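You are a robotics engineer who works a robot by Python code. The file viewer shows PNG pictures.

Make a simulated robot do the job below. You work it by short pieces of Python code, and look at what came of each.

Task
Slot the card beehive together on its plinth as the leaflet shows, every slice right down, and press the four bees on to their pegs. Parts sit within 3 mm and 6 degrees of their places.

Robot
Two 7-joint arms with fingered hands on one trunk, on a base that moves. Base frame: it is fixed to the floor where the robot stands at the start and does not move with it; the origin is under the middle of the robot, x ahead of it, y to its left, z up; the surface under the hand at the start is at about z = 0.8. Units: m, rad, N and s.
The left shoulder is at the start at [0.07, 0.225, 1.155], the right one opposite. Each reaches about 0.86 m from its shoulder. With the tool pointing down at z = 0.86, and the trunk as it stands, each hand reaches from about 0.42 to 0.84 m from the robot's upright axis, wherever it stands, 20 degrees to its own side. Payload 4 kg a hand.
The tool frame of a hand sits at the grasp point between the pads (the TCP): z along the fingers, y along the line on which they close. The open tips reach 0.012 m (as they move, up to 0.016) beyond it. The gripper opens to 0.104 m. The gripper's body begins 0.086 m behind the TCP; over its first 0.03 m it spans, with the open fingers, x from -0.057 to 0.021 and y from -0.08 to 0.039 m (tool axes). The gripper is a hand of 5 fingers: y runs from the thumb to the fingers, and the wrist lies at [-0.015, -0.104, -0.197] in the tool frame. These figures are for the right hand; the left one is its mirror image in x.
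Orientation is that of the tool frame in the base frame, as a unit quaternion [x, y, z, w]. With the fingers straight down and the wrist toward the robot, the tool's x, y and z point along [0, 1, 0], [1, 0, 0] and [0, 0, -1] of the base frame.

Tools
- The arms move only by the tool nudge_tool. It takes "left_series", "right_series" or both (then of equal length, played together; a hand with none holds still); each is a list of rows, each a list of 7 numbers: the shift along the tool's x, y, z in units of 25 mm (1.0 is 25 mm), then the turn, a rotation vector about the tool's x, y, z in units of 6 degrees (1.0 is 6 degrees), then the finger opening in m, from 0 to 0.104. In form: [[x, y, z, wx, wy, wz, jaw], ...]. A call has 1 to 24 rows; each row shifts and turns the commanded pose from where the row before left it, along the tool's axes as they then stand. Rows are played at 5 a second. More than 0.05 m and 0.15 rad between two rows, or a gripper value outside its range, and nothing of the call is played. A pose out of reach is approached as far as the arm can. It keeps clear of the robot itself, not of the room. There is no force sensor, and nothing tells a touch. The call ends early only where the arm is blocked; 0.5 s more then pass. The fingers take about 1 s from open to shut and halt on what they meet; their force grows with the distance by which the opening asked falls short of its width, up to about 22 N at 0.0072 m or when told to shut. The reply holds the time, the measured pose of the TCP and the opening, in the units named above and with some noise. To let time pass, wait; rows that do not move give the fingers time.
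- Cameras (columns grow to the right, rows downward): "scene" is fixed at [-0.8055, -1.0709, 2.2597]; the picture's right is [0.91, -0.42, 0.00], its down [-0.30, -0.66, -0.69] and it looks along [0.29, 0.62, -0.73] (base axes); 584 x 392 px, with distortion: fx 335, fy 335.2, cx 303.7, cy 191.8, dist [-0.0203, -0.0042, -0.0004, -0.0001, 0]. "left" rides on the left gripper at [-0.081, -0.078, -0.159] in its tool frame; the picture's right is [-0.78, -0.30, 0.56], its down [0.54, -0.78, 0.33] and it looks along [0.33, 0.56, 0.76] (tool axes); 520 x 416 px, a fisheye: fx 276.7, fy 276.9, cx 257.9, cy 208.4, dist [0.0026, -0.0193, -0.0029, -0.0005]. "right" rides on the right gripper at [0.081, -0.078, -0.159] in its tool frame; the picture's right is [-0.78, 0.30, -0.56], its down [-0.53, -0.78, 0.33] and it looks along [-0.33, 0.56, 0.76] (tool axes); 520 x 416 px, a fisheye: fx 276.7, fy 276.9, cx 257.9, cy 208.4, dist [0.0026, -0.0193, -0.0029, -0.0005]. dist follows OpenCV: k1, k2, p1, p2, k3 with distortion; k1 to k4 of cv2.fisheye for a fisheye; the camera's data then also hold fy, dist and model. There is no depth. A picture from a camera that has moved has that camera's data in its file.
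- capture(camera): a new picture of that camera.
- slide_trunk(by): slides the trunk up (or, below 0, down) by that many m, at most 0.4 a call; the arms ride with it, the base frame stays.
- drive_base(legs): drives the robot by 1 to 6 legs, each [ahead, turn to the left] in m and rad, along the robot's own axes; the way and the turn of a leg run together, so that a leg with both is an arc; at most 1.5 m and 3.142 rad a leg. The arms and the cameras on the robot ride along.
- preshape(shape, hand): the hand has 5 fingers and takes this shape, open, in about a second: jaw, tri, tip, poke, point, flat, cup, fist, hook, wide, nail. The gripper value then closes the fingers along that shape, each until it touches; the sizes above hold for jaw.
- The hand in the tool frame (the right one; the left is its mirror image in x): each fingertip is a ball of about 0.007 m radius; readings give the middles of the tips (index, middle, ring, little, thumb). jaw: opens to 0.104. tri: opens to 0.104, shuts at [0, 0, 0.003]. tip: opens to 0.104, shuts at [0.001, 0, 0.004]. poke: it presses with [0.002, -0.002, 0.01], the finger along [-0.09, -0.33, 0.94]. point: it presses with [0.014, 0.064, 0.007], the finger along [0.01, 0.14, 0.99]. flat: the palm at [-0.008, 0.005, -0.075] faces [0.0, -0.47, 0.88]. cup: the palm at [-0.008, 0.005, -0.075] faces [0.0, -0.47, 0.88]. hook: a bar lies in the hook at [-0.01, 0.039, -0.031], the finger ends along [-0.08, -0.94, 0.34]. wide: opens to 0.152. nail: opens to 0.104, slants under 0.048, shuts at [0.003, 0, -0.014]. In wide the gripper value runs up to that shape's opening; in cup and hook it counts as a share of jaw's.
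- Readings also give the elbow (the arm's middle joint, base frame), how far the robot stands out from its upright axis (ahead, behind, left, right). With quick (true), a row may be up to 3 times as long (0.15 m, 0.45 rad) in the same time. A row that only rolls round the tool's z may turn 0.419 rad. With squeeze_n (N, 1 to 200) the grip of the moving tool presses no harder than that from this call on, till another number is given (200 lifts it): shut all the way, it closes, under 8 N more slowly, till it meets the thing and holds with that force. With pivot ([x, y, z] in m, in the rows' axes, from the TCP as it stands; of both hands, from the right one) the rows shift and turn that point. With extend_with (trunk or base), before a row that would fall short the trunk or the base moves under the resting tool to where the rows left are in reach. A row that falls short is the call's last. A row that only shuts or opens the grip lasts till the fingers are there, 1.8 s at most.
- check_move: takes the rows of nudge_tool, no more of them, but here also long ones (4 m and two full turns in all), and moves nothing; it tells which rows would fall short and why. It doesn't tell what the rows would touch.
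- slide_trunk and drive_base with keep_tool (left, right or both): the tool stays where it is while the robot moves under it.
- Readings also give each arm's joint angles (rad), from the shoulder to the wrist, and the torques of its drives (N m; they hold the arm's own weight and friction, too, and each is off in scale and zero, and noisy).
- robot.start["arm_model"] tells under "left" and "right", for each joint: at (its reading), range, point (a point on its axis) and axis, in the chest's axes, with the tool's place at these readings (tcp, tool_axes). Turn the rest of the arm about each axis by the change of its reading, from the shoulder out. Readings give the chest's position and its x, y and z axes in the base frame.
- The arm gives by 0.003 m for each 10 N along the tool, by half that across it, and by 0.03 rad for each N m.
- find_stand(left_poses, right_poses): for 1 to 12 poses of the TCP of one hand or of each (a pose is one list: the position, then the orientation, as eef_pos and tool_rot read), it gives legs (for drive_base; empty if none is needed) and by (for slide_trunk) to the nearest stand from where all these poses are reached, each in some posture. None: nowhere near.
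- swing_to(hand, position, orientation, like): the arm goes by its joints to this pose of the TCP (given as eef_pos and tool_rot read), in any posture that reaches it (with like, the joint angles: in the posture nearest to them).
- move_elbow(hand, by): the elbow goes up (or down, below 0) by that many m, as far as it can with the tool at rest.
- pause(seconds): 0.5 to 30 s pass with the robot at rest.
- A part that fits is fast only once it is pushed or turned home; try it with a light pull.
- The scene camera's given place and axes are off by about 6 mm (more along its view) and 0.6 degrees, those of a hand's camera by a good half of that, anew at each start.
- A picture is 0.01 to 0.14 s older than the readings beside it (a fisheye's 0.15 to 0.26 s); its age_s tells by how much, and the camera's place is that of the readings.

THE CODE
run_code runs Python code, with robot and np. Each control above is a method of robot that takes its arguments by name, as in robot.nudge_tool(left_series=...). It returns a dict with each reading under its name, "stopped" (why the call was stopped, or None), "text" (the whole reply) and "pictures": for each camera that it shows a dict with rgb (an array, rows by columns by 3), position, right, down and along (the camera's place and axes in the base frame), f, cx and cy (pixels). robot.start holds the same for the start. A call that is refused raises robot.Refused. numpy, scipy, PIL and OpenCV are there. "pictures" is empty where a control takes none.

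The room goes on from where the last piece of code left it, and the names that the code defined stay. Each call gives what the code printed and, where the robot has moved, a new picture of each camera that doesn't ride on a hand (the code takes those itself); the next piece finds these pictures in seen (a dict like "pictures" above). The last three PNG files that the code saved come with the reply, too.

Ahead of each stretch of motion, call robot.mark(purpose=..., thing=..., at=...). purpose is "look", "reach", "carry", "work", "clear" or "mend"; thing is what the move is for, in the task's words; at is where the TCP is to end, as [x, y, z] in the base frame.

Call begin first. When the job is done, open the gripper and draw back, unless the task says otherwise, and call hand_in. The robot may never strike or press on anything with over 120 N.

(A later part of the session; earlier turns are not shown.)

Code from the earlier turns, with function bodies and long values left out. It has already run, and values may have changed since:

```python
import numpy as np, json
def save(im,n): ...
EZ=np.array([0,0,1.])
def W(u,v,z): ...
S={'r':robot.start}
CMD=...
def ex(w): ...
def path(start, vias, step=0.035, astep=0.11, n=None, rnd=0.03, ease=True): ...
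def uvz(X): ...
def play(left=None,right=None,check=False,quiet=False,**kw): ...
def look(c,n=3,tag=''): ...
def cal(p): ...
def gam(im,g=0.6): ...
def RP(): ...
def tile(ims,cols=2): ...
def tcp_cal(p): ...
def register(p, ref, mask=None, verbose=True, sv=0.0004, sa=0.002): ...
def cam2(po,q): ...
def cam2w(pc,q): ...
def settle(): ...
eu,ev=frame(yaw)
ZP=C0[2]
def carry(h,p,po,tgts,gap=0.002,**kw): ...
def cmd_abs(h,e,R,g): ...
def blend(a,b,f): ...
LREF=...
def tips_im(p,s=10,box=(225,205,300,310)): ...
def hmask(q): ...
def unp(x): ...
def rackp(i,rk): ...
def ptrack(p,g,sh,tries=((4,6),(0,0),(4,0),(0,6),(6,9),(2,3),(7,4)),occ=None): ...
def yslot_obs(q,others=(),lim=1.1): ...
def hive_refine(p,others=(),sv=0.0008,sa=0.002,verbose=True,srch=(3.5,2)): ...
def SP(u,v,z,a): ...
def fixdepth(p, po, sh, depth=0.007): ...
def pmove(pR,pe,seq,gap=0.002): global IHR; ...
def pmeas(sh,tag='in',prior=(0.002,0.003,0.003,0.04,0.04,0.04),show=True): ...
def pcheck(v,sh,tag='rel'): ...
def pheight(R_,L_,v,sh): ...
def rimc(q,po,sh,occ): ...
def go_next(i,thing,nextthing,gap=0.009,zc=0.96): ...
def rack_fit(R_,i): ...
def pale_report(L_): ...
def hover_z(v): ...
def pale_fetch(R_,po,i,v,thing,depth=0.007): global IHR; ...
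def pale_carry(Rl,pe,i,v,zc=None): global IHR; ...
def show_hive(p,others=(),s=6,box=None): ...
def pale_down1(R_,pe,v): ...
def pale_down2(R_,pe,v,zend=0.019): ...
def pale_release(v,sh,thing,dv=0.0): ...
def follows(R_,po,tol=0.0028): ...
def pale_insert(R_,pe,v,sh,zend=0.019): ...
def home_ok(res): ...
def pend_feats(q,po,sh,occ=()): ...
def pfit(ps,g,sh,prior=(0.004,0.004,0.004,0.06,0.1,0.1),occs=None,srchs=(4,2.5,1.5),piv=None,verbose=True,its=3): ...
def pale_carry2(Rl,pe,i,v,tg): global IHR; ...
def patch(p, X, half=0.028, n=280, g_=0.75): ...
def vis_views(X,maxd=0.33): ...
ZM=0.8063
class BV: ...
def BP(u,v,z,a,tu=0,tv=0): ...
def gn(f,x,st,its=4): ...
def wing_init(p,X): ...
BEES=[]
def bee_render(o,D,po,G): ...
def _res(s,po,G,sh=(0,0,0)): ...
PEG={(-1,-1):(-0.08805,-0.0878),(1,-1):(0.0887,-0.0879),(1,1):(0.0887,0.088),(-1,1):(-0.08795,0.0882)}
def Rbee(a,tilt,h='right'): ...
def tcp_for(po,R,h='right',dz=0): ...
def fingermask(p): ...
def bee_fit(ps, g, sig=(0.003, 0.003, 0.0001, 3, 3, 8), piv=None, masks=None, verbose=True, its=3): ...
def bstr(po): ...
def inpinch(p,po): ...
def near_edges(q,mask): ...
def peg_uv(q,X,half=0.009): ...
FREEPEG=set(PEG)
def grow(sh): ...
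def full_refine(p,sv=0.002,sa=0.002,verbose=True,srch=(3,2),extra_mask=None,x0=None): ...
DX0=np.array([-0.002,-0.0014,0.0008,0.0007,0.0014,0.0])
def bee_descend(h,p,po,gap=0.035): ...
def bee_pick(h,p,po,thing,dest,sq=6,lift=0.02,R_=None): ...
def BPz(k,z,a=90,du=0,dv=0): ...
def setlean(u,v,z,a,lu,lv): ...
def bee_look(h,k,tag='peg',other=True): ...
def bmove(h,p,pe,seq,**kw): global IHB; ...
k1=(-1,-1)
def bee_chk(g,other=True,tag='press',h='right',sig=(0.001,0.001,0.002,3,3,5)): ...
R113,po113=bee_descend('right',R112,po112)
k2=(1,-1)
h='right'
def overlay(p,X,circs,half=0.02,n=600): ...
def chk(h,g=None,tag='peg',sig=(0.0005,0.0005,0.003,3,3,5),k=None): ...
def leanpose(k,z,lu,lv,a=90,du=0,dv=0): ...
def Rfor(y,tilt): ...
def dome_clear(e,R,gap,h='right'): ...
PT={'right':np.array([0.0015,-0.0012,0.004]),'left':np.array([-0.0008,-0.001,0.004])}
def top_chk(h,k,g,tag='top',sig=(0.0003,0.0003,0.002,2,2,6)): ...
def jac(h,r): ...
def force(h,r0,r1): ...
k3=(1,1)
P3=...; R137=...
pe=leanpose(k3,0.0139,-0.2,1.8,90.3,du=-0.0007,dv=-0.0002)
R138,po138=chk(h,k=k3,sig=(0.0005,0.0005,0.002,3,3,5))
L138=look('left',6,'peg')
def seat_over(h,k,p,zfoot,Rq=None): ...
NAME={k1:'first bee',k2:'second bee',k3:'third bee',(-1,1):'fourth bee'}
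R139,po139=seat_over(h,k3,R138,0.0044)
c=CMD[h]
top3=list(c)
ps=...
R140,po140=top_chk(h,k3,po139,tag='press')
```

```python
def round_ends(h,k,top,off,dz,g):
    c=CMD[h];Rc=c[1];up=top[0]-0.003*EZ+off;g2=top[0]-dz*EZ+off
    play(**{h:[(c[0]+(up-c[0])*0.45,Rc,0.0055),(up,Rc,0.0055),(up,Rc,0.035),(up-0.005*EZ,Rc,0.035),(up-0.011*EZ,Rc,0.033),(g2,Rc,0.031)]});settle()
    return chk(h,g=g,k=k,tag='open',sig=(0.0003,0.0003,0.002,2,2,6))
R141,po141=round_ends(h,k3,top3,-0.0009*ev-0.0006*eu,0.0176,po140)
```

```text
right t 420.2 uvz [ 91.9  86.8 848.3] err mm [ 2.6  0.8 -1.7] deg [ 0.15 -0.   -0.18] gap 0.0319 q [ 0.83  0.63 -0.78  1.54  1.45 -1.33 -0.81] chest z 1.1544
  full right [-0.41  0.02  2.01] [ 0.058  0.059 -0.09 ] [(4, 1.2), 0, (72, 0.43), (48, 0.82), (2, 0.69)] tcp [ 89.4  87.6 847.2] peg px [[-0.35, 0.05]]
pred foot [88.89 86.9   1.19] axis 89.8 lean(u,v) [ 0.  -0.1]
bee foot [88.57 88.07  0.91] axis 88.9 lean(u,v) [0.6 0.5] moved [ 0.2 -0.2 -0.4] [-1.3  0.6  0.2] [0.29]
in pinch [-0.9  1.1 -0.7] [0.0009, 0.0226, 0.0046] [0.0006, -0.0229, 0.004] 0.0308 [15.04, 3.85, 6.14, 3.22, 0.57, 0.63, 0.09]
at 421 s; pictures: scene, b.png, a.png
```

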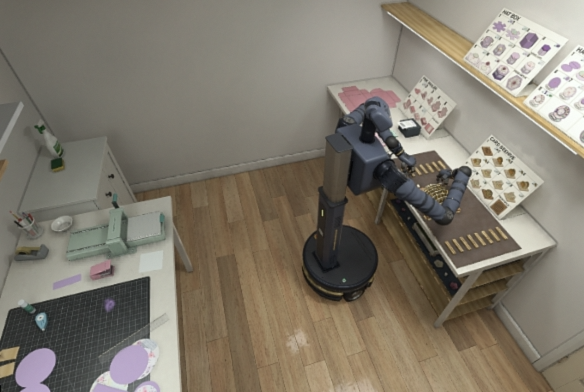

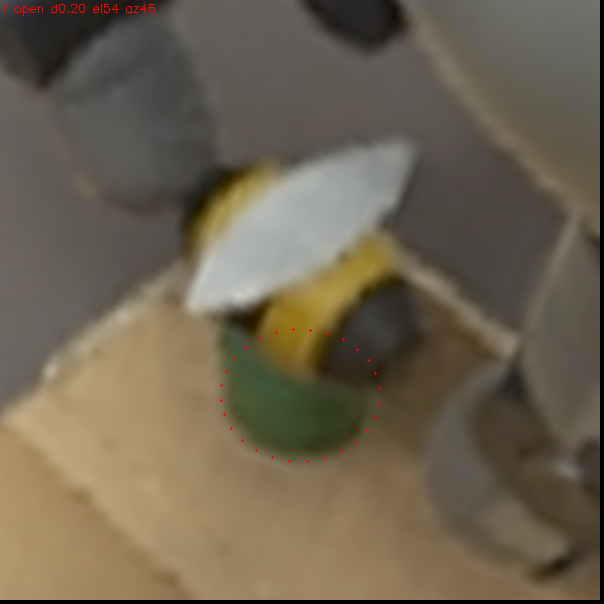

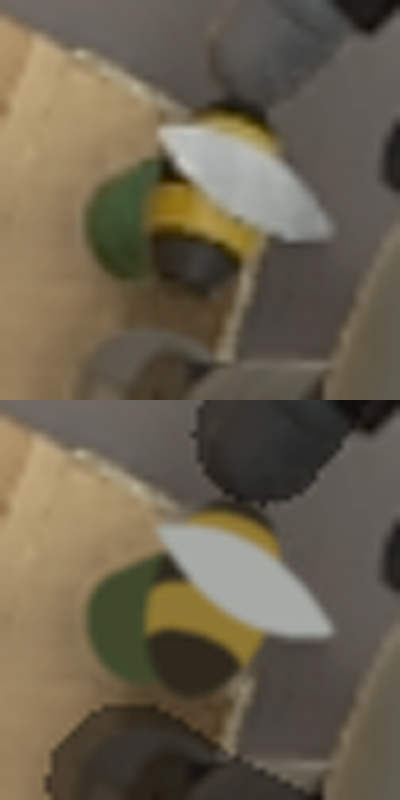

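```python
def pull(h,k,p0,po0,off=np.zeros(3)):
    c=CMD[h];P=W(*PEG[k],ZP)
    r=play(**{h:[(c[0],c[1],0.014)]},squeeze_n=1.5,quiet=True);print(r[h+'_fingertips'][0],r[h+'_fingertips'][4],r[h+'_finger_gap'])
    p1=look(h,5,'pinch');full_refine(p1,x0=DX0 if h=='right' else np.zeros(6));po1=bee_fit([p1],po0,sig=(0.0003,0.0003,0.002,2,2,6));print('in pinch',(inpinch(p1,po1)[0]*1e3).round(1))
    play(**{h:[(c[0]+d*EZ+off*d/0.0035,c[1],0.014) for d in (0.0012,0.0024,0.0035)]});settle()
    p2,po2=chk(h,g=po1,k=k,tag='pull',sig=(0.0003,0.0003,0.003,3,3,6))
    save(tile([patch(p,P+0.014*EZ,0.025,500) for p in (p0,p1,p2)],3),'c.png');return p2,po2
R142,po142=pull(h,k3,R141,po141)
```

```text
[0.0008, 0.0178, 0.0036] [-0.0004, -0.0184, 0.0032] 0.0223
  full right [-0.25 -0.07  1.58] [ 0.002  0.09  -0.042] [(4, 1.31), 0, (47, 0.3), (45, 0.75), (2, 0.77)] tcp [ 89.5  87.2 847.3] peg px [[-0.13, 0.29]]
bee foot [88.77 87.74  0.69] axis 89.4 lean(u,v) [0.9 1.1] moved [ 0.3 -0.1 -0.2] [-0.7  0.3  0.5] [0.27]
in pinch [-0.5  1.5  0.6]
right t 422.6 uvz [ 90.8  85.9 850.2] err mm [ 1.4  0.1 -3.3] deg [ 0.04  0.01 -0.18] gap 0.0224 q [ 0.84  0.63 -0.77  1.55  1.45 -1.33 -0.81] chest z 1.1544
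  full right [-0.85 -1.    2.49] [-0.04   0.034 -0.248] [(4, 0.89), 0, (93, 0.4), (66, 0.91), (2, 1.12)] tcp [ 89.9  88.3 849.2] peg px [[-0.67, 0.12]]
pred foot [89.37 87.54  3.13] axis 89.9 lean(u,v) [0. 0.]
bee foot [88.78 88.64 -0.25] axis 89.8 lean(u,v) [0.7 1.4] moved [-0.   1.  -0.9] [-0.2 -0.1  0.4] [0.34]
in pinch [-0.1  1.3  3.3] [0.0008, 0.0178, 0.0036] [-0.0004, -0.0184, 0.0032] 0.0224 [15.69, 3.37, 6.27, 3.22, 0.57, 0.74, 0.08]
at 423 s; pictures: scene, b.png, a.png, c.png
```

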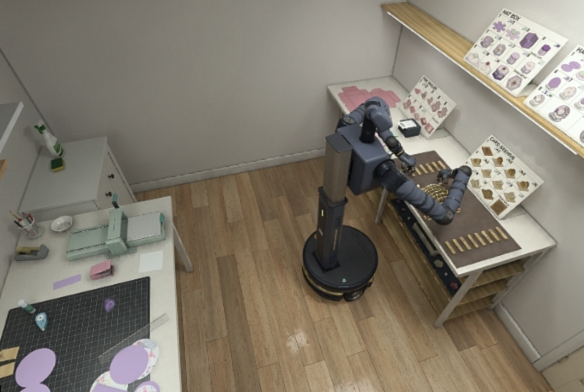

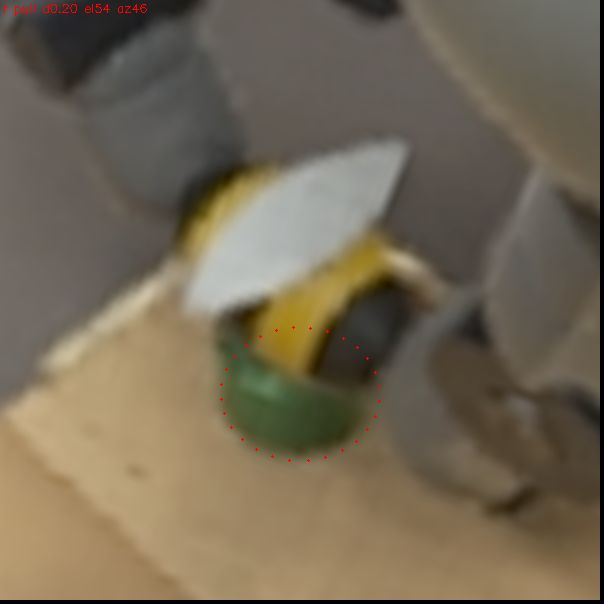

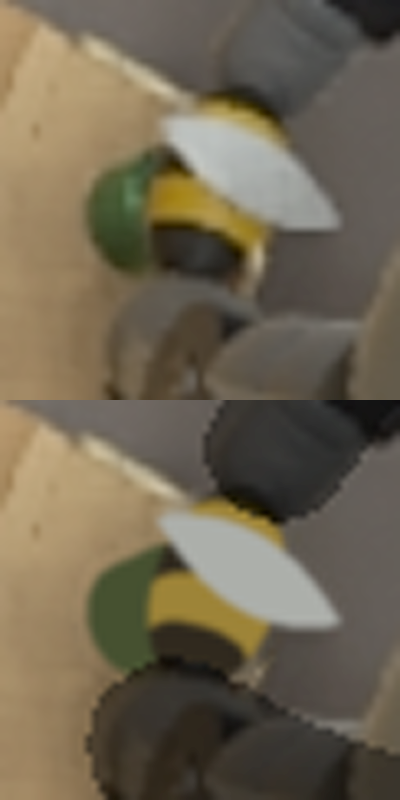

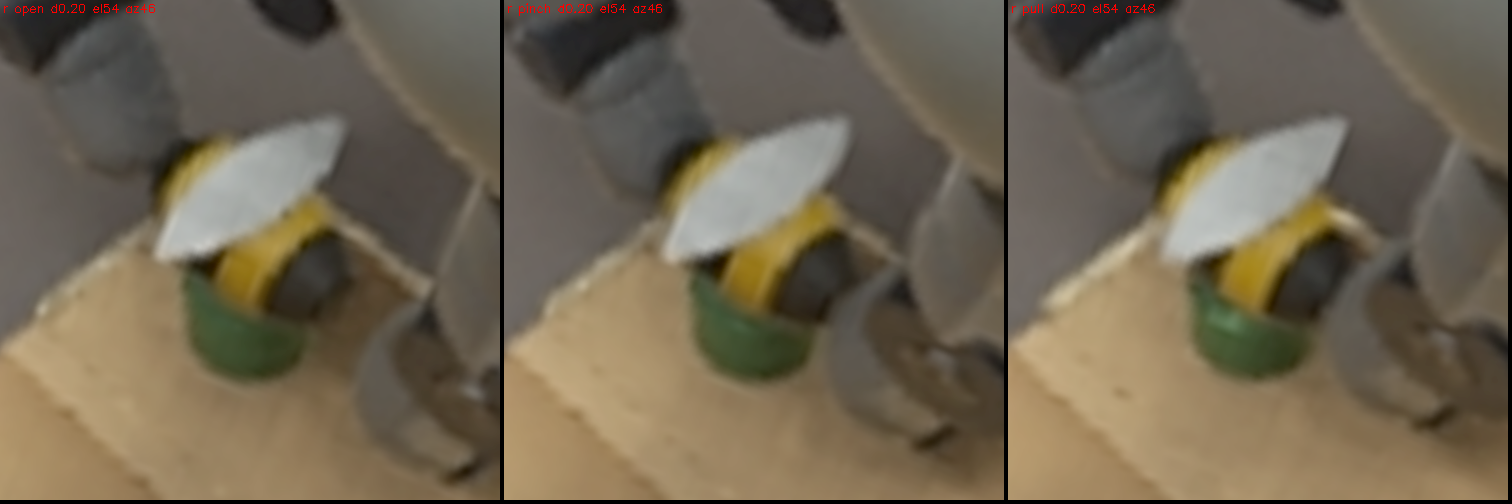

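```python
c=CMD['right'];cl=CMD['left']
Rr=Rbee(78,0);tr=cmd_abs('right',W(0.07,-0.19,0.955),Rr,0.05)
pr=path((c[0],c[1],0.035),[(c[0]+0.035*EZ+0.004*eu,c[1],0.037),(W(0.125,0.0,0.935),blend((c[0],c[1]),(tr[0],tr[1]),0.3)[1],0.045),tr],rnd=0.018,step=0.035)
b=BEES[0];pb=BP(b[0],b[1],ZM,b[2]);Rg=Rbee(b[2],16,'left');eg=tcp_for(pb,Rg,'left',dz=0.024);tl=cmd_abs('left',eg,Rg,0.04)
pl=path(cl,[(tl[0]+0.02*EZ+0.012*ev-0.01*eu,blend((cl[0],cl[1]),(tl[0],tl[1]),0.85)[1],0.04),tl],rnd=0.015,step=0.03)
pl=[tuple(cl)]*(len(pr)-len(pl))+pl if len(pl)<len(pr) else pl
print(len(pr),len(pl));print([(uvz(x[0])*1e3).round(0).tolist() for x in pr]);print([(uvz(x[0])*1e3).round(0).tolist() for x in pl])
print([dome_clear(x[0],x[1],x[2]).min() for x in pr],[dome_clear(x[0],x[1],x[2],'left').min() for x in pl])
r=play(right=pr,left=pl,check=True)
Rq=Rbee(-90,16,'left');k4=(-1,1);print(dome_clear(tcp_for(BPz(k4,0.001),Rq,'left'),Rq,0.035,'left'),RP().T@Rq)
```

```text
12 12
[[91.0, 86.0, 865.0], [95.0, 81.0, 887.0], [104.0, 56.0, 905.0], [115.0, 28.0, 920.0], [122.0, -1.0, 933.0], [116.0, -33.0, 939.0], [106.0, -65.0, 942.0], [97.0, -97.0, 945.0], [88.0, -129.0, 949.0], [78.0, -162.0, 952.0], [72.0, -182.0, 955.0], [70.0, -190.0, 955.0]]
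[[-78.0, 184.0, 885.0], [-78.0, 184.0, 885.0], [-78.0, 184.0, 885.0], [-76.0, 181.0, 884.0], [-71.0, 175.0, 882.0], [-64.0, 167.0, 880.0], [-57.0, 159.0, 877.0], [-50.0, 151.0, 874.0], [-43.0, 143.0, 872.0], [-36.0, 134.0, 865.0], [-30.0, 127.0, 854.0], [-27.0, 124.0, 850.0]]
[np.float64(23.0), np.float64(31.0), np.float64(38.0), np.float64(51.0), np.float64(67.0), np.float64(67.0), np.float64(66.0), np.float64(73.0), np.float64(86.0), np.float64(103.0), np.float64(116.0), np.float64(121.0)] [np.float64(103.0), np.float64(103.0), np.float64(103.0), np.float64(98.0), np.float64(89.0), np.float64(77.0), np.float64(66.0), np.float64(55.0), np.float64(46.0), np.float64(36.0), np.float64(26.0), np.float64(22.0)]
every row is in reach
left fingertips at the last pose, as now bent (base frame): [[0.444, -0.086, 0.845], [0.428, -0.086, 0.898], [0.43, -0.073, 0.911], [0.431, -0.064, 0.92], [0.423, -0.079, 0.847]]
right fingertips at the last pose, as now bent (base frame): [[0.495, -0.392, 0.949], [0.496, -0.416, 1.003], [0.511, -0.423, 1.011], [0.52, -0.429, 1.017], [0.483, -0.426, 0.95]]
[18. 18. 26. 46. 52. 63. 77. 59. 56. 30. 30.] [[ 9.61261696e-01  1.56656200e-17  2.75637356e-01]
 [-1.14538646e-17 -1.00000000e+00 -3.49481361e-18]
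 [ 2.75637356e-01  0.00000000e+00 -9.61261696e-01]]
at 423 s; pictures: scene
```

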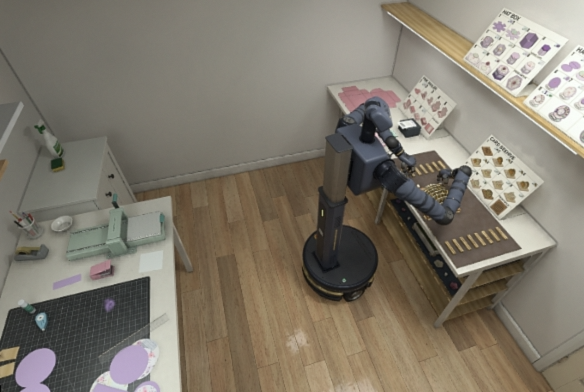

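```python
robot.mark(purpose='clear',thing='third bee',at=tr[0].tolist())
play(right=[(c[0],c[1],0.035)],squeeze_n=6,quiet=True)
robot.mark(purpose='reach',thing='fourth bee',at=tcp_for(pb,Rg,'left').tolist())
play(right=pr,left=pl);settle()
h='left';FREEPEG.discard(k3);print(FREEPEG)
p=look('left',5,'bee');full_refine(p,x0=np.zeros(6))
po=bee_fit([p],pb,sig=(0.004,0.004,0.0001,0.3,0.3,5))
print('in pinch',(inpinch(p,po)[0]*1e3).round(1))
R143=look('right',6,'rest');full_refine(R143,x0=DX0)
save(bee_fit.im,'a.png');save(gam(np.hstack([p['rgb'],R143['rgb']]).astype(np.uint8),0.8),'b.png');save(tips_im(p,7,(215,200,310,315)),'c.png')
L143,po143=p,po
```

```text
left t 427.2 uvz [-28.2 125.  849.7] err mm [-0.6  1.3  0.1] deg [0.47 0.24 0.02] gap 0.0373 q [ 1.3   0.03 -1.69  1.86  0.6  -1.73  1.37] chest z 1.1526
right t 427.2 uvz [  71.2 -190.6  953.3] err mm [ 1.2 -0.3 -2.2] deg [ 0.24  0.13 -0.12] gap 0.0484 q [ 0.75  1.22 -0.5   1.52  1.86 -1.52 -1.04] chest z 1.1526
{(-1, 1)}
  full left [ 0.86 -1.66  1.09] [-0.313  0.063 -0.031] [(4, 1.46), 0, (121, 0.6), (278, 0.58), (2, 1.07)] tcp [-29.6 124.4 848.9] peg px [[0.29, 0.32]]
bee foot [-31.08 125.2  -20.04] axis -10.6 lean(u,v) [-0.  0.] moved [-0.7 -0.8 -0. ] [-0.  -0.   0.7] [0.16]
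in pinch [-7.2  0.1 22. ]
  full right [-0.82  0.74 -0.02] [ 0.201  0.02  -0.14 ] [(12, 0.81), (12, 0.26), (203, 0.14), (389, 0.21), 0] tcp [  70.3 -188.8  952.6] peg px []
at 428 s; pictures: scene, a.png, b.png, c.png
```

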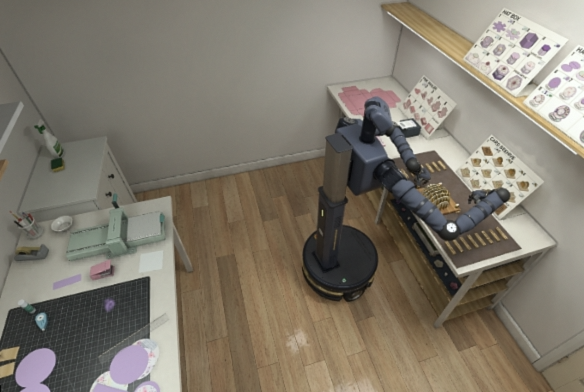

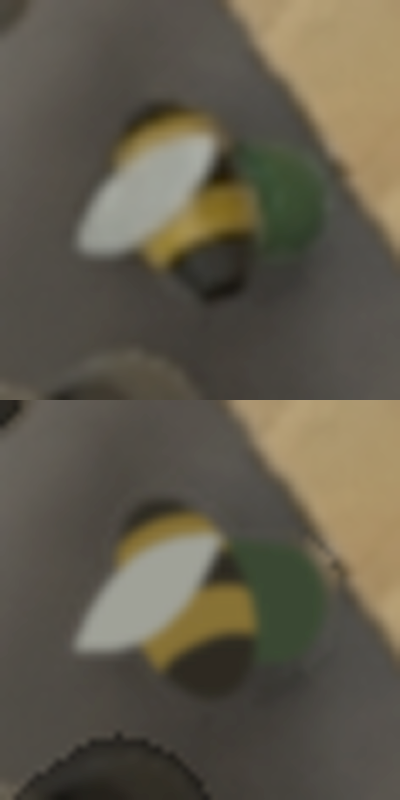

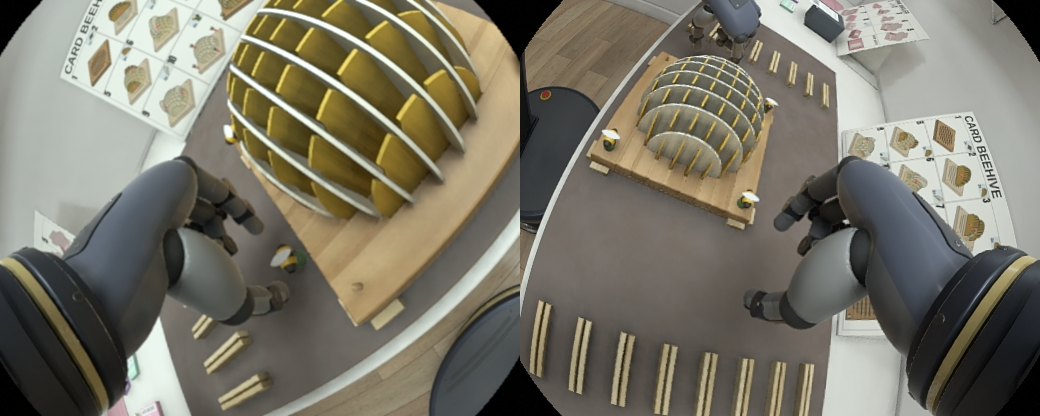

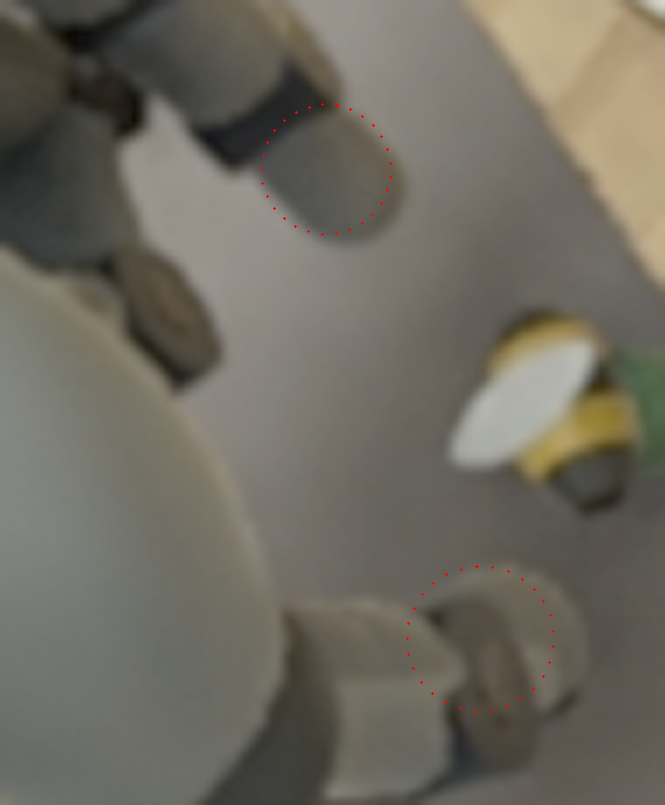

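```python
L144,po144=bee_descend('left',L143,po143)
a=tips_im(L144,7,(220,200,310,315));b_=tips_im(R113,7,(210,200,300,315))[:,::-1]
save(tile([a,b_.copy()]),'b.png')
```

```text
left t 428.7 uvz [-29.5 125.3 827.5] err mm [-1.6  2.5  1. ] deg [ 0.46  0.19 -0.2 ] gap 0.0336 q [ 1.26  0.03 -1.73  1.82  0.56 -1.7   1.4 ] chest z 1.1537
  full left [0.45 0.25 1.06] [-0.064  0.165 -0.18 ] [(1, 1.67), 0, (56, 0.61), (131, 0.53), (2, 1.97)] tcp [-29.  124.  825.2] peg px [[0.96, 0.68]]
bee foot [-31.05 124.47 -20.04] axis -12.1 lean(u,v) [-0.   0.1] moved [ 0.  -0.7  0. ] [-0.   0.  -1.5] [0.15]
in pinch [-0.1 -0.6 -1.5] [-0.6 -0.4  1.4] turn 0.5 [-0.0012, 0.0246, 0.0042] [0.0003, -0.0254, 0.0037]
at 429 s; pictures: scene, a.png, b.png
```

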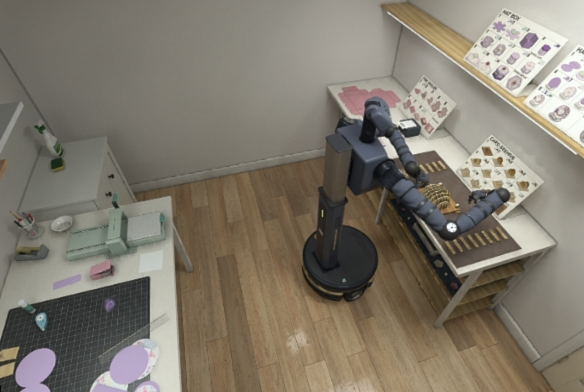

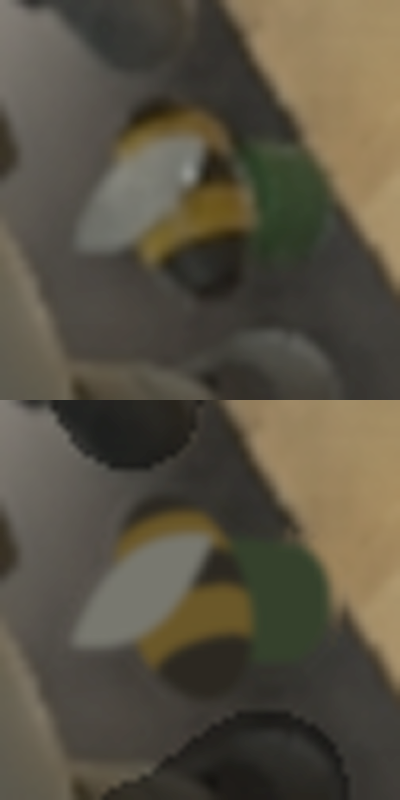

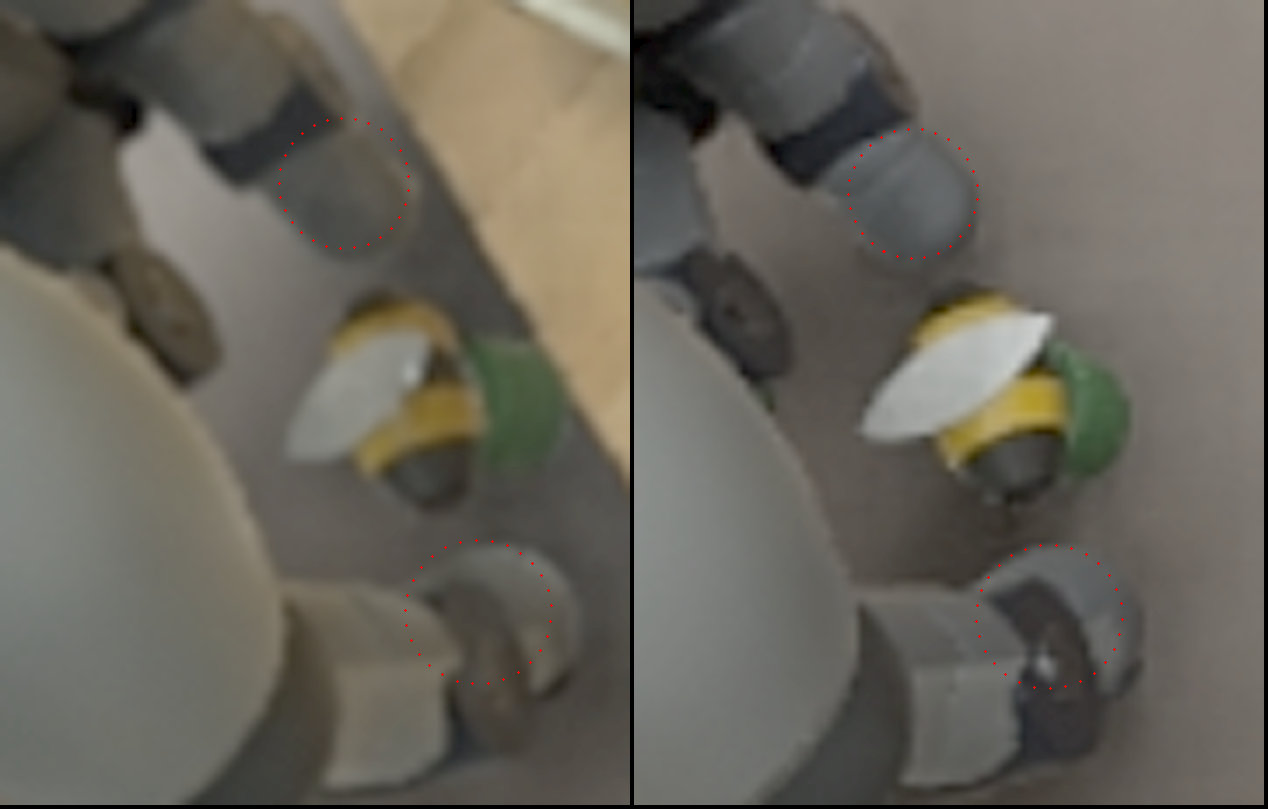

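```python
c=CMD[h];dlt=0.0016*EZ+0.0007*ev-0.0004*eu;Rn=ex(EZ*np.radians(-1.0))@c[1]
play(left=[(c[0]+dlt*0.6,Rn,0.033),(c[0]+dlt,Rn,0.030)]);settle()
p=look(h,5,'bee');full_refine(p,x0=np.zeros(6));po=bee_fit([p],po144,sig=(0.003,0.003,0.0001,0.3,0.3,3));print('in pinch',(inpinch(p,po)[0]*1e3).round(1),S['r']['left_fingertips'][0],S['r']['left_fingertips'][4])
save(tile([tips_im(p,7,(220,200,310,315)),tips_im(R113,7,(210,200,300,315))[:,::-1].copy()]),'b.png');L145,po145=p,po
```

```text
left t 430.0 uvz [-30.1 125.3 829.2] err mm [-1.9  1.8  1.1] deg [ 0.4   0.24 -0.1 ] gap 0.0287 q [ 1.27  0.04 -1.73  1.84  0.56 -1.69  1.39] chest z 1.1536
  full left [ 0.43 -0.41  0.07] [-0.042  0.144 -0.151] [(1, 1.56), 0, (53, 0.59), (136, 0.5), (2, 1.99)] tcp [-29.8 125.1 826.7] peg px [[0.92, 0.74]]
bee foot [-30.78 124.6  -20.03] axis -11.2 lean(u,v) [0.  0.1] moved [0.3 0.1 0. ] [-0.   0.   0.8] [0.16]
in pinch [-1.2  0.4 -0. ] [-0.0003, 0.0225, 0.0042] [-0.0007, -0.023, 0.0032]
at 431 s; pictures: scene, b.png
```

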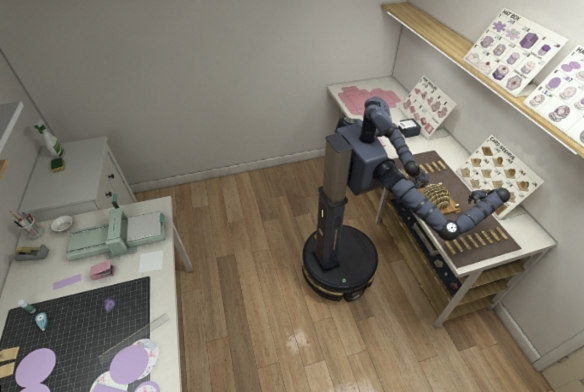

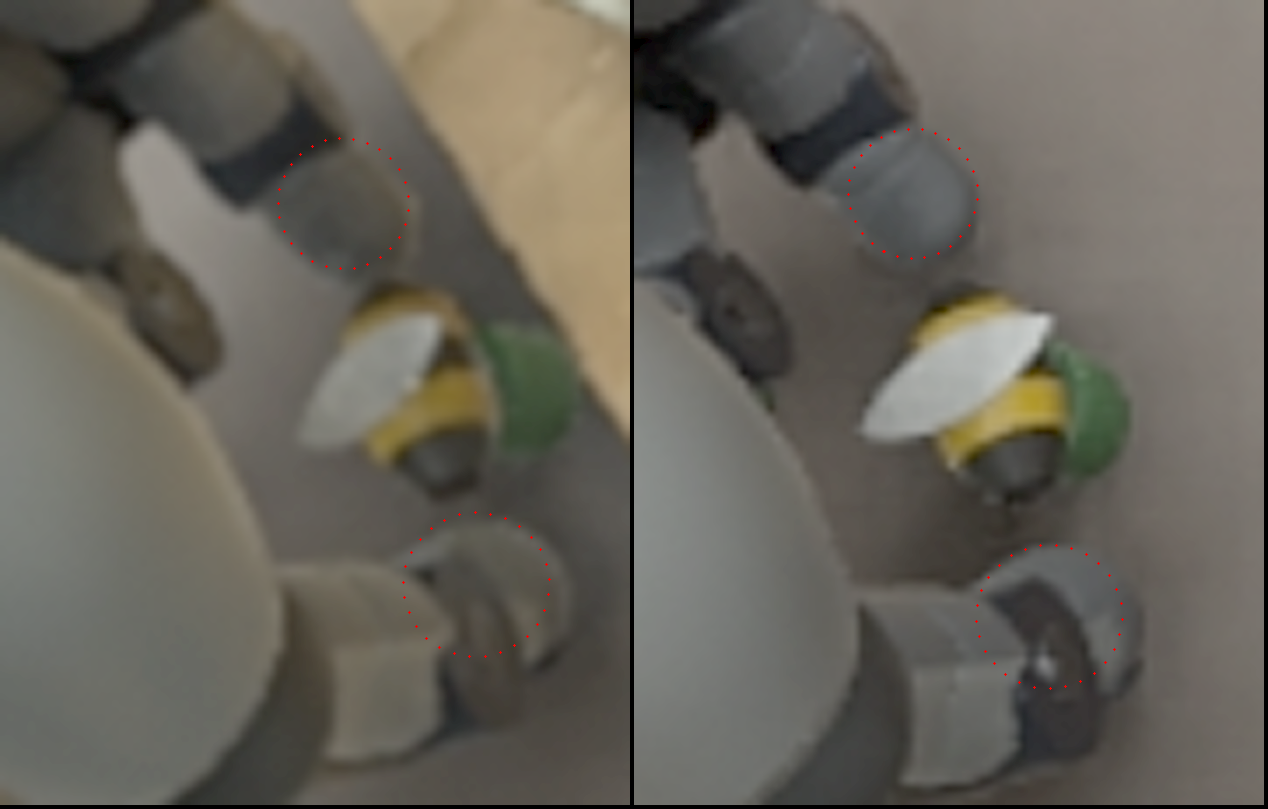

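```python
Rq=Rbee(-90,16,'left')
L146,po146=bee_pick('left',L145,po145,'fourth bee',tcp_for(BPz(k4,0.0012),Rq,'left'),sq=4,lift=0.028)
save(tips_im(L146,8,(220,200,320,315)),'b.png')
```

```text
[-0.0007, 0.0161, 0.0038] [-0.0003, -0.0188, 0.003] 0.0209
left t 432.7 uvz [-29.8 126.1 856.5] err mm [-1.5  2.6  0.4] deg [ 0.4   0.24 -0.1 ] gap 0.0209 q [ 1.3   0.04 -1.68  1.87  0.61 -1.74  1.37] chest z 1.1536
  full left [ 1.3  -0.28 -0.97] [-0.287  0.025 -0.031] [(5, 1.58), 0, (141, 0.52), (295, 0.55), (2, 0.39)] tcp [-30.3 124.5 855.3] peg px [[0.15, 0.05]]
pred foot [-31.31 124.13   8.53] axis -11.0 lean(u,v) [ 0.  -0.1]
bee foot [-31.92 124.76   7.48] axis -11.6 lean(u,v) [2.3 1.5] moved [ 0.   1.1 -1.1] [-1.6  2.2 -0.5] [0.22]
in pinch [-0.5  1.4  1.6] [-0.0007, 0.0161, 0.0038] [-0.0003, -0.0188, 0.003] 0.0209
at 433 s; pictures: scene, a.png, b.png
```

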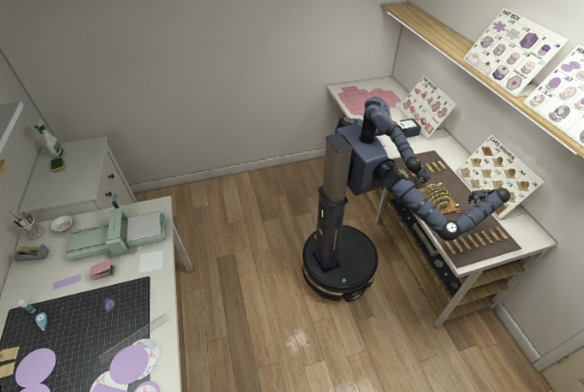

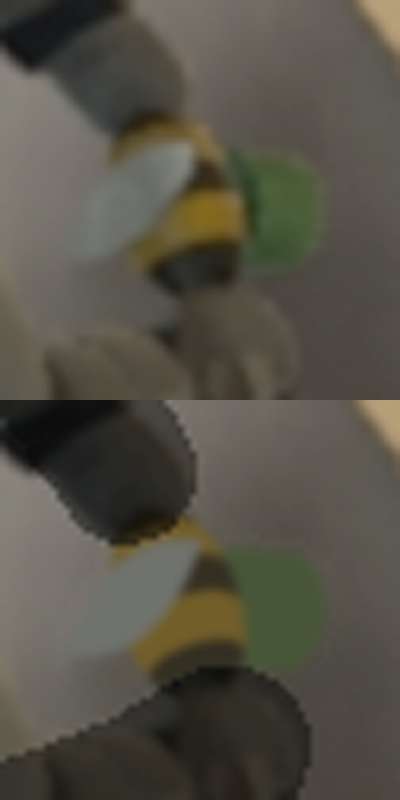

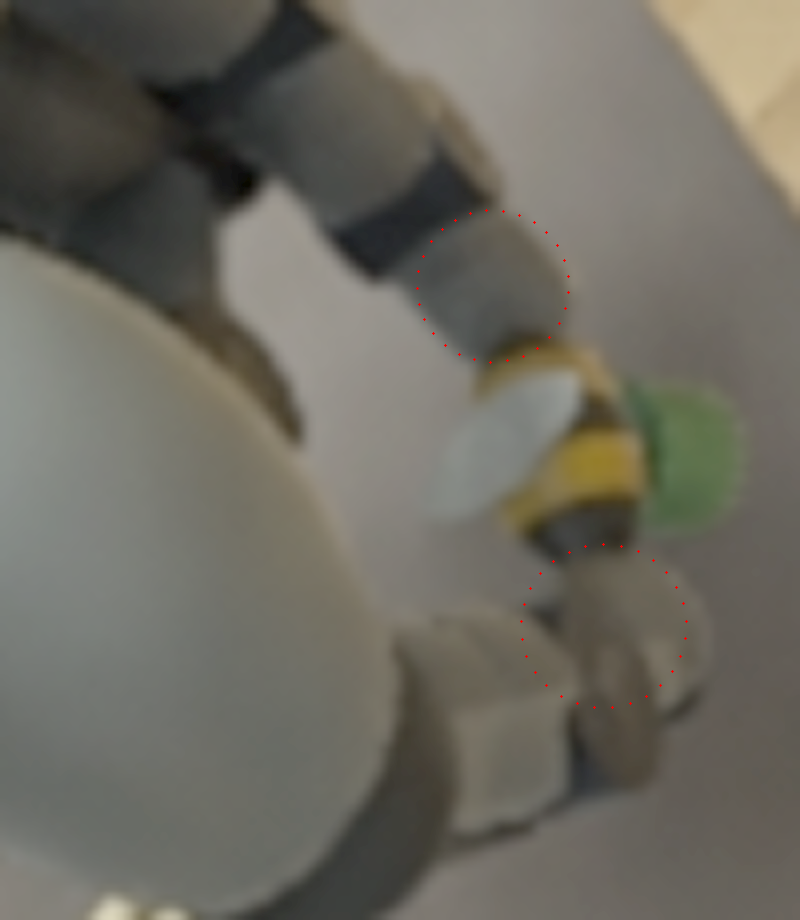

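```python
p=L146;pred=cam2w(cam2(po145,cal(L145)),cal(p));pe=blend(pred,po146,0.5);IHB=cam2(pe,cal(p))
ps=carry(h,p,pe,[BP(-0.06,0.118,ZP+0.02,-45),BP(-0.084,0.095,ZP+0.02,-82),BPz(k4,0.0135,a=-90)],gap=0.0,step=0.03,astep=0.13,rnd=0.015)
print([(uvz(x[0])*1e3).round(0).tolist() for x in ps]);print([dome_clear(x[0],x[1],0.021,'left').min() for x in ps])
r=play(left=ps,check=True)
P4=W(*PEG[k4],ZP)
if 'every row is in reach' in r['text']:
    play(left=ps);settle()
    L147,_,g147=bee_look(h,k4,other=False);FREEPEG.discard(k4)
    po147=bee_fit([L147],g147,sig=(0.0015,0.0015,0.0007,5,5,5))
    R147=look('right',6,'peg');full_refine(R147,x0=DX0)
    save(bee_fit.im,'a.png');save(tile([overlay(q,P4+0.014*EZ,[(P4,0.0025,(255,0,0)),(P4+0.008*EZ,0.0025,(0,0,255))],half=0.025) for q in (L147,R147)]),'b.png');save(gam(np.hstack([L147['rgb'],R147['rgb']]).astype(np.uint8),0.8),'c.png')
```

```text
[[-30.0, 123.0, 857.0], [-35.0, 122.0, 859.0], [-41.0, 121.0, 861.0], [-47.0, 119.0, 864.0], [-53.0, 118.0, 867.0], [-59.0, 115.0, 868.0], [-64.0, 110.0, 868.0], [-68.0, 106.0, 868.0], [-73.0, 101.0, 868.0], [-78.0, 97.0, 868.0], [-82.0, 92.0, 867.0], [-85.0, 88.0, 863.0], [-86.0, 86.0, 862.0]]
[np.float64(24.0), np.float64(21.0), np.float64(19.0), np.float64(18.0), np.float64(19.0), np.float64(20.0), np.float64(19.0), np.float64(19.0), np.float64(20.0), np.float64(22.0), np.float64(23.0), np.float64(22.0), np.float64(22.0)]
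every row is in reach
left fingertips at the last pose, as now bent (base frame): [[0.369, -0.128, 0.858], [0.364, -0.106, 0.917], [0.378, -0.106, 0.928], [0.387, -0.106, 0.937], [0.374, -0.093, 0.859]]
left t 436.3 uvz [-86.8  87.7 862. ] err mm [-1.   1.4  0.4] deg [ 0.07 -0.08 -0.12] gap 0.0209 q [ 1.54  0.28 -1.88  2.04  0.93 -0.69  0.25] chest z 1.1555
  full left [ 2.71 -0.67  0.16] [-0.046  0.001 -0.107] [(2, 1.41), (16, 0.37), 0, (22, 0.24), 0] tcp [-88.8  87.9 861.4] peg px []
pred foot [-88.98  88.67  14.15] axis -90.1 lean(u,v) [0.3 0.5]
bee foot [-88.64  88.8   14.22] axis -91.9 lean(u,v) [1.2 0.9] moved [0.6 0.2 0.1] [-0.4  0.9 -1.8] [0.2]
  full right [-0.77  0.76  0.05] [ 0.203  0.018 -0.125] [(12, 0.87), (12, 0.27), (201, 0.14), (391, 0.21), 0] tcp [  70.4 -188.7  952.5] peg px []
at 437 s; pictures: scene, a.png, b.png, c.png
```

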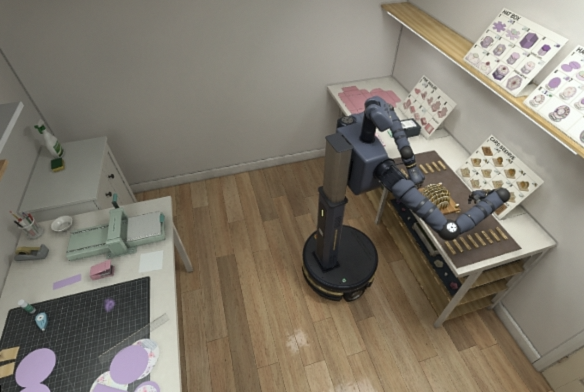

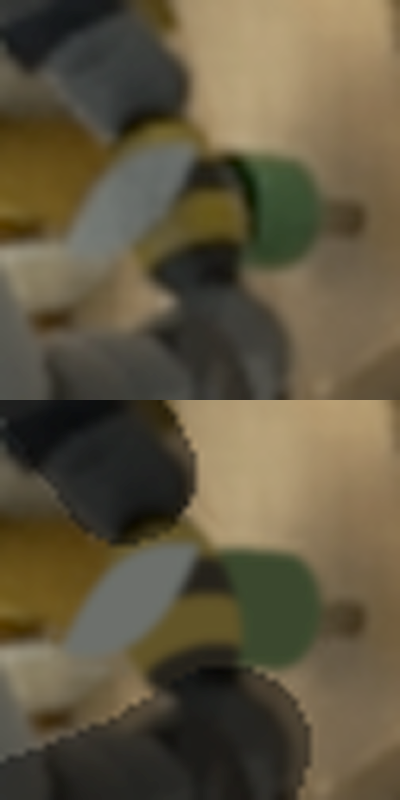

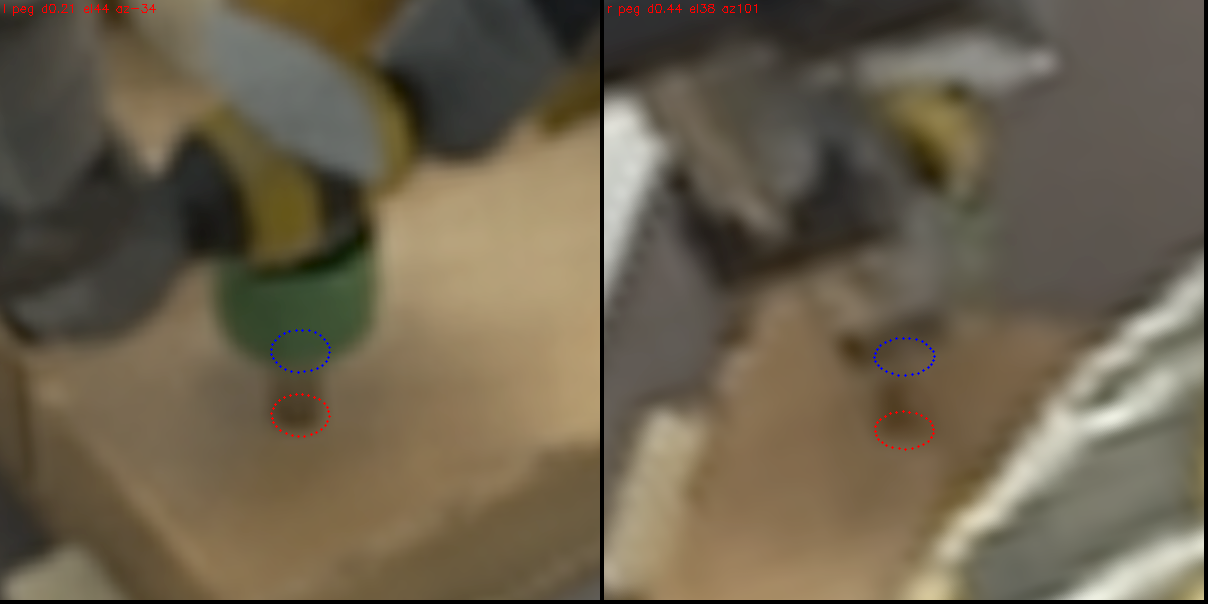

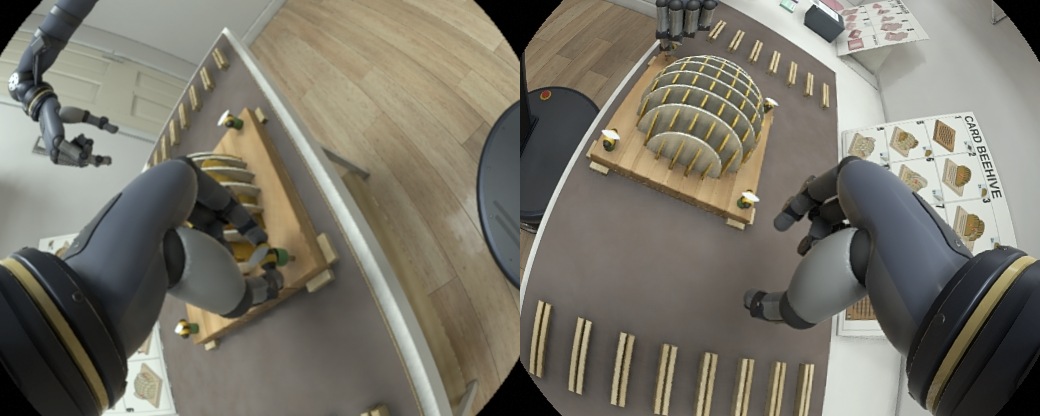

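```python
pe=leanpose(k4,0.0135,0.7,0.5,-91,du=-0.0003,dv=0.0002)
B4=lambda z:BPz(k4,z,a=-90)
bmove(h,L147,pe,[blend(pe,B4(0.011),0.7),B4(0.0102),B4(0.0088),B4(0.0072),B4(0.0055),B4(0.004)])
L148,po148=chk(h,g=B4(0.004),k=k4,sig=(0.0005,0.0005,0.002,3,3,5))
```

```text
left t 438.2 uvz [-87.9  88.  853.3] err mm [-2.1  2.2  1.2] deg [ 0.2   0.07 -0.33] gap 0.0209 q [ 1.5   0.26 -1.88  2.04  0.87 -0.72  0.29] chest z 1.1555
[-0.0002, 0.0163, 0.0041] [-0.0003, -0.0188, 0.003] [13.57, 0.77, 6.48, 1.33, -0.41, 0.83, 0.02]
  full left [ 1.98 -0.36  0.63] [-0.043  0.001 -0.079] [(2, 1.57), (14, 0.38), 0, (19, 0.27), 0] tcp [-89.7  87.7 851.4] peg px []
pred foot [-88.89  88.43   3.55] axis -90.2 lean(u,v) [-0.  -0.2]
bee foot [-87.09  87.78   3.46] axis -91.1 lean(u,v) [-3.5  1.4] moved [-0.2 -0.  -0.6] [-1.4 -3.6 -1. ] [0.21]
in pinch [0.2 1.8 2. ] [-0.0002, 0.0163, 0.0041] [-0.0003, -0.0188, 0.003] 0.0209 [13.57, 0.77, 6.48, 1.33, -0.41, 0.83, 0.02]
at 439 s; pictures: scene, b.png, a.png
```

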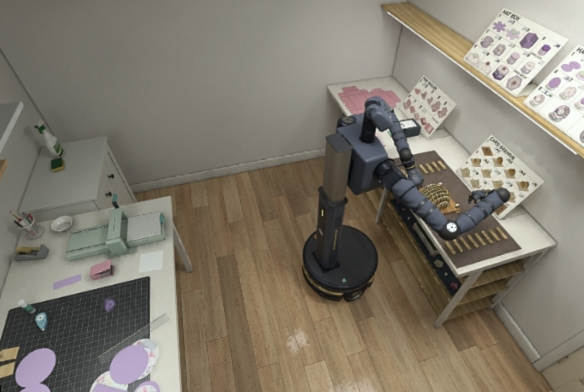

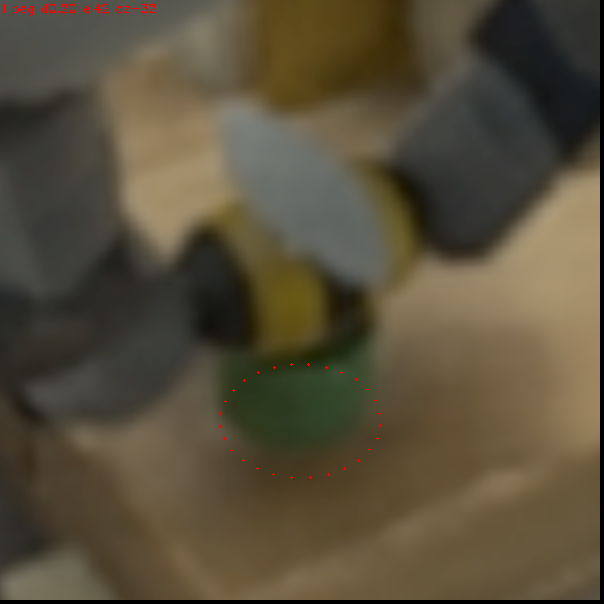

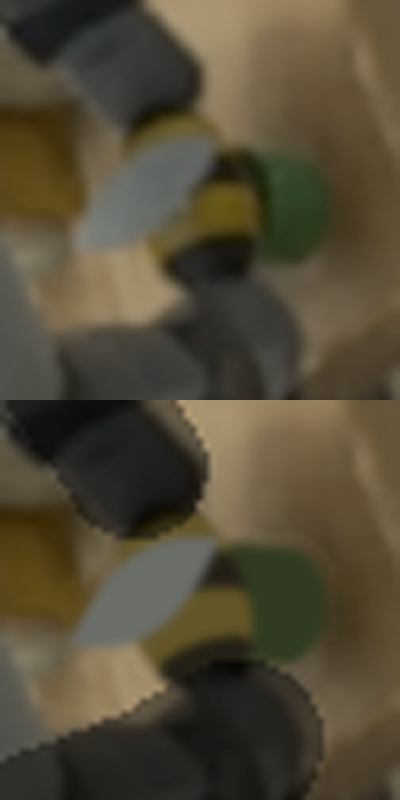

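```python
def seat_over(h,k,p,zfoot,off=np.zeros(3)):
    c=CMD[h];e,R=tcp_cal(p);over=W(*PEG[k],ZP+0.0345)-R@PT[h];t=c[0]+(over-e)
    dn=c[0]-(zfoot+0.0005)*EZ
    robot.mark(purpose='work',thing=NAME[k],at=(over-0.006*EZ).tolist())
    play(**{h:[(c[0]+(dn-c[0])*f+off*min(1,2*f),c[1],0.0) for f in(0.35,0.7,1,1)]+[(dn+off+0.001*EZ,c[1],0.0),(dn+off+0.001*EZ,c[1],0.033)]},quiet=True)
    c=CMD[h]
    play(**{h:[(c[0]+(t-c[0])*f,c[1],g_) for f,g_ in((0.3,0.033),(0.7,0.033),(1,0.028),(1,0.0055))]},squeeze_n=200);settle()
    return top_chk(h,k,BPz(k,0.0012))
PT['left']=np.array([-0.0015,-0.0012,0.004])
L149,po149=seat_over(h,k4,L148,0.0035,off=0.001*eu-0.0003*ev)
```

```text
left t 443.5 uvz [-84.6  86.1 866.3] err mm [-1.   0.8  0.6] deg [ 0.2   0.07 -0.33] gap 0.0076 q [ 1.54  0.26 -1.87  2.05  0.92 -0.72  0.28] chest z 1.1555
  full left [ 1.44 -0.25  0.42] [-0.091  0.008 -0.138] [(2, 1.37), (23, 0.34), 0, (44, 0.3), 0] tcp [-87.6  86.4 865.6] peg px []
bee foot [-87.99  88.37   1.2 ] axis 90.1 lean(u,v) [ 0.3 -0.6] moved [ 0. -0. -0.] [0.6 0.3 0.1] [0.18]
tips-peg [array([  0.9, -12.4,  35. ]), array([ 0.8,  9.2, 35.4])] PT [ 0.1 -0.7 35. ] [-0.0009  0.0105  0.0043] [-0.0005 -0.0111  0.0037] [13.75, 1.07, 6.69, 0.79, -0.53, 0.83, 0.0]
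at 444 s; pictures: scene, b.png, a.png
```

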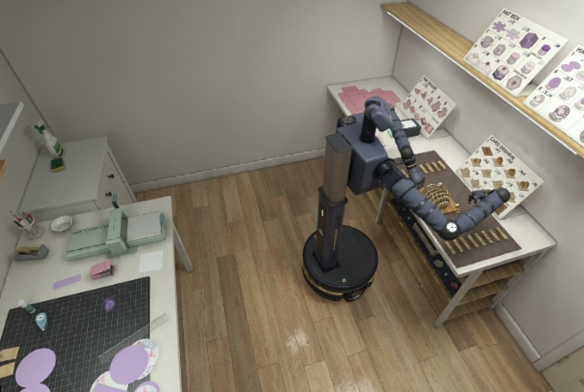

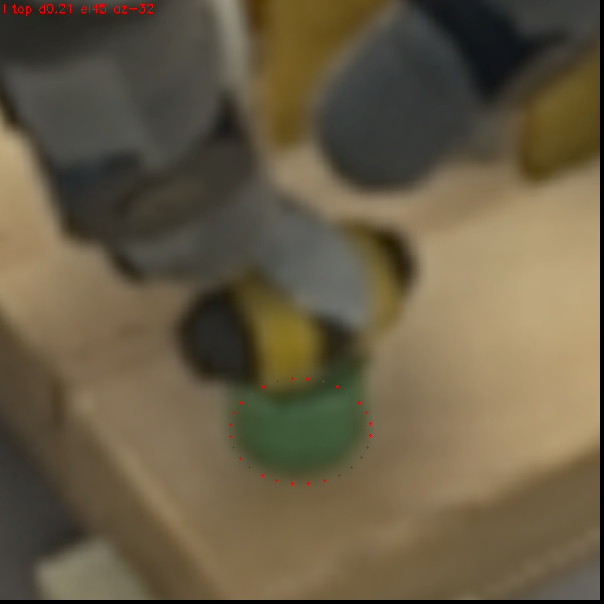

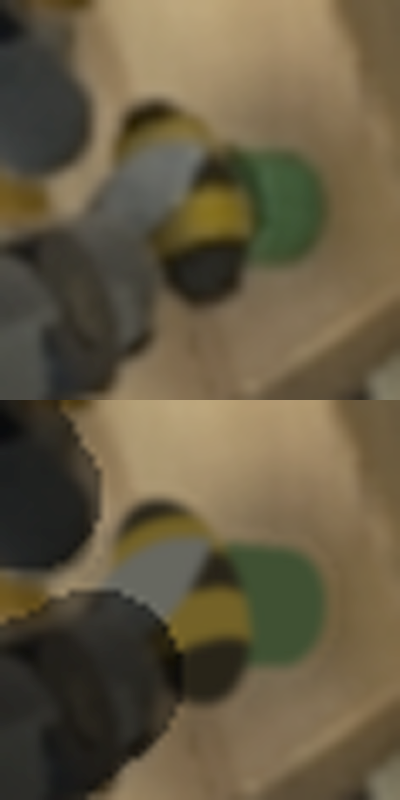

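```python
c=CMD[h];top4=list(c)
ps=[(c[0]+(0.0003*eu+0.0002*ev)*min(1,d/0.003)-d*EZ,c[1],0.0055) for d in (0.002,0.005,0.0075,0.01,0.012,0.0135,0.0145)]
play(left=ps);settle()
L150,po150=top_chk(h,k4,po149,tag='press');print('force',force(h,L149['read'],L150['read']))
```

```text
left t 445.9 uvz [-84.6  85.9 860.5] err mm [-1.3  0.5  9.3] deg [-0.09 -0.48 -0.13] gap 0.0045 q [ 1.51  0.26 -1.87  2.04  0.88 -0.72  0.28] chest z 1.1561
  full left [ 0.63 -1.31  0.56] [-0.109  0.003 -0.157] [(2, 1.47), (23, 0.36), 0, (46, 0.26), 0] tcp [-87.2  86.1 858.8] peg px []
bee foot [-88.14  88.41   1.23] axis 89.9 lean(u,v) [ 0.8 -0.8] moved [-0. -0.  0.] [ 0.2  0.5 -0.2] [0.19]
tips-peg [array([  1.4, -12.7,  28.3]), array([ 3. ,  8.5, 29.7])] PT [ 0.6 -1.  28.2] [-0.0009  0.0105  0.0043] [ 0.0014 -0.0106  0.0031] [9.38, 0.6, 1.24, 0.48, 0.3, 0.07, 0.06]
force [ -0.8  -1.4 -13.7]
at 446 s; pictures: scene, b.png, a.png
```

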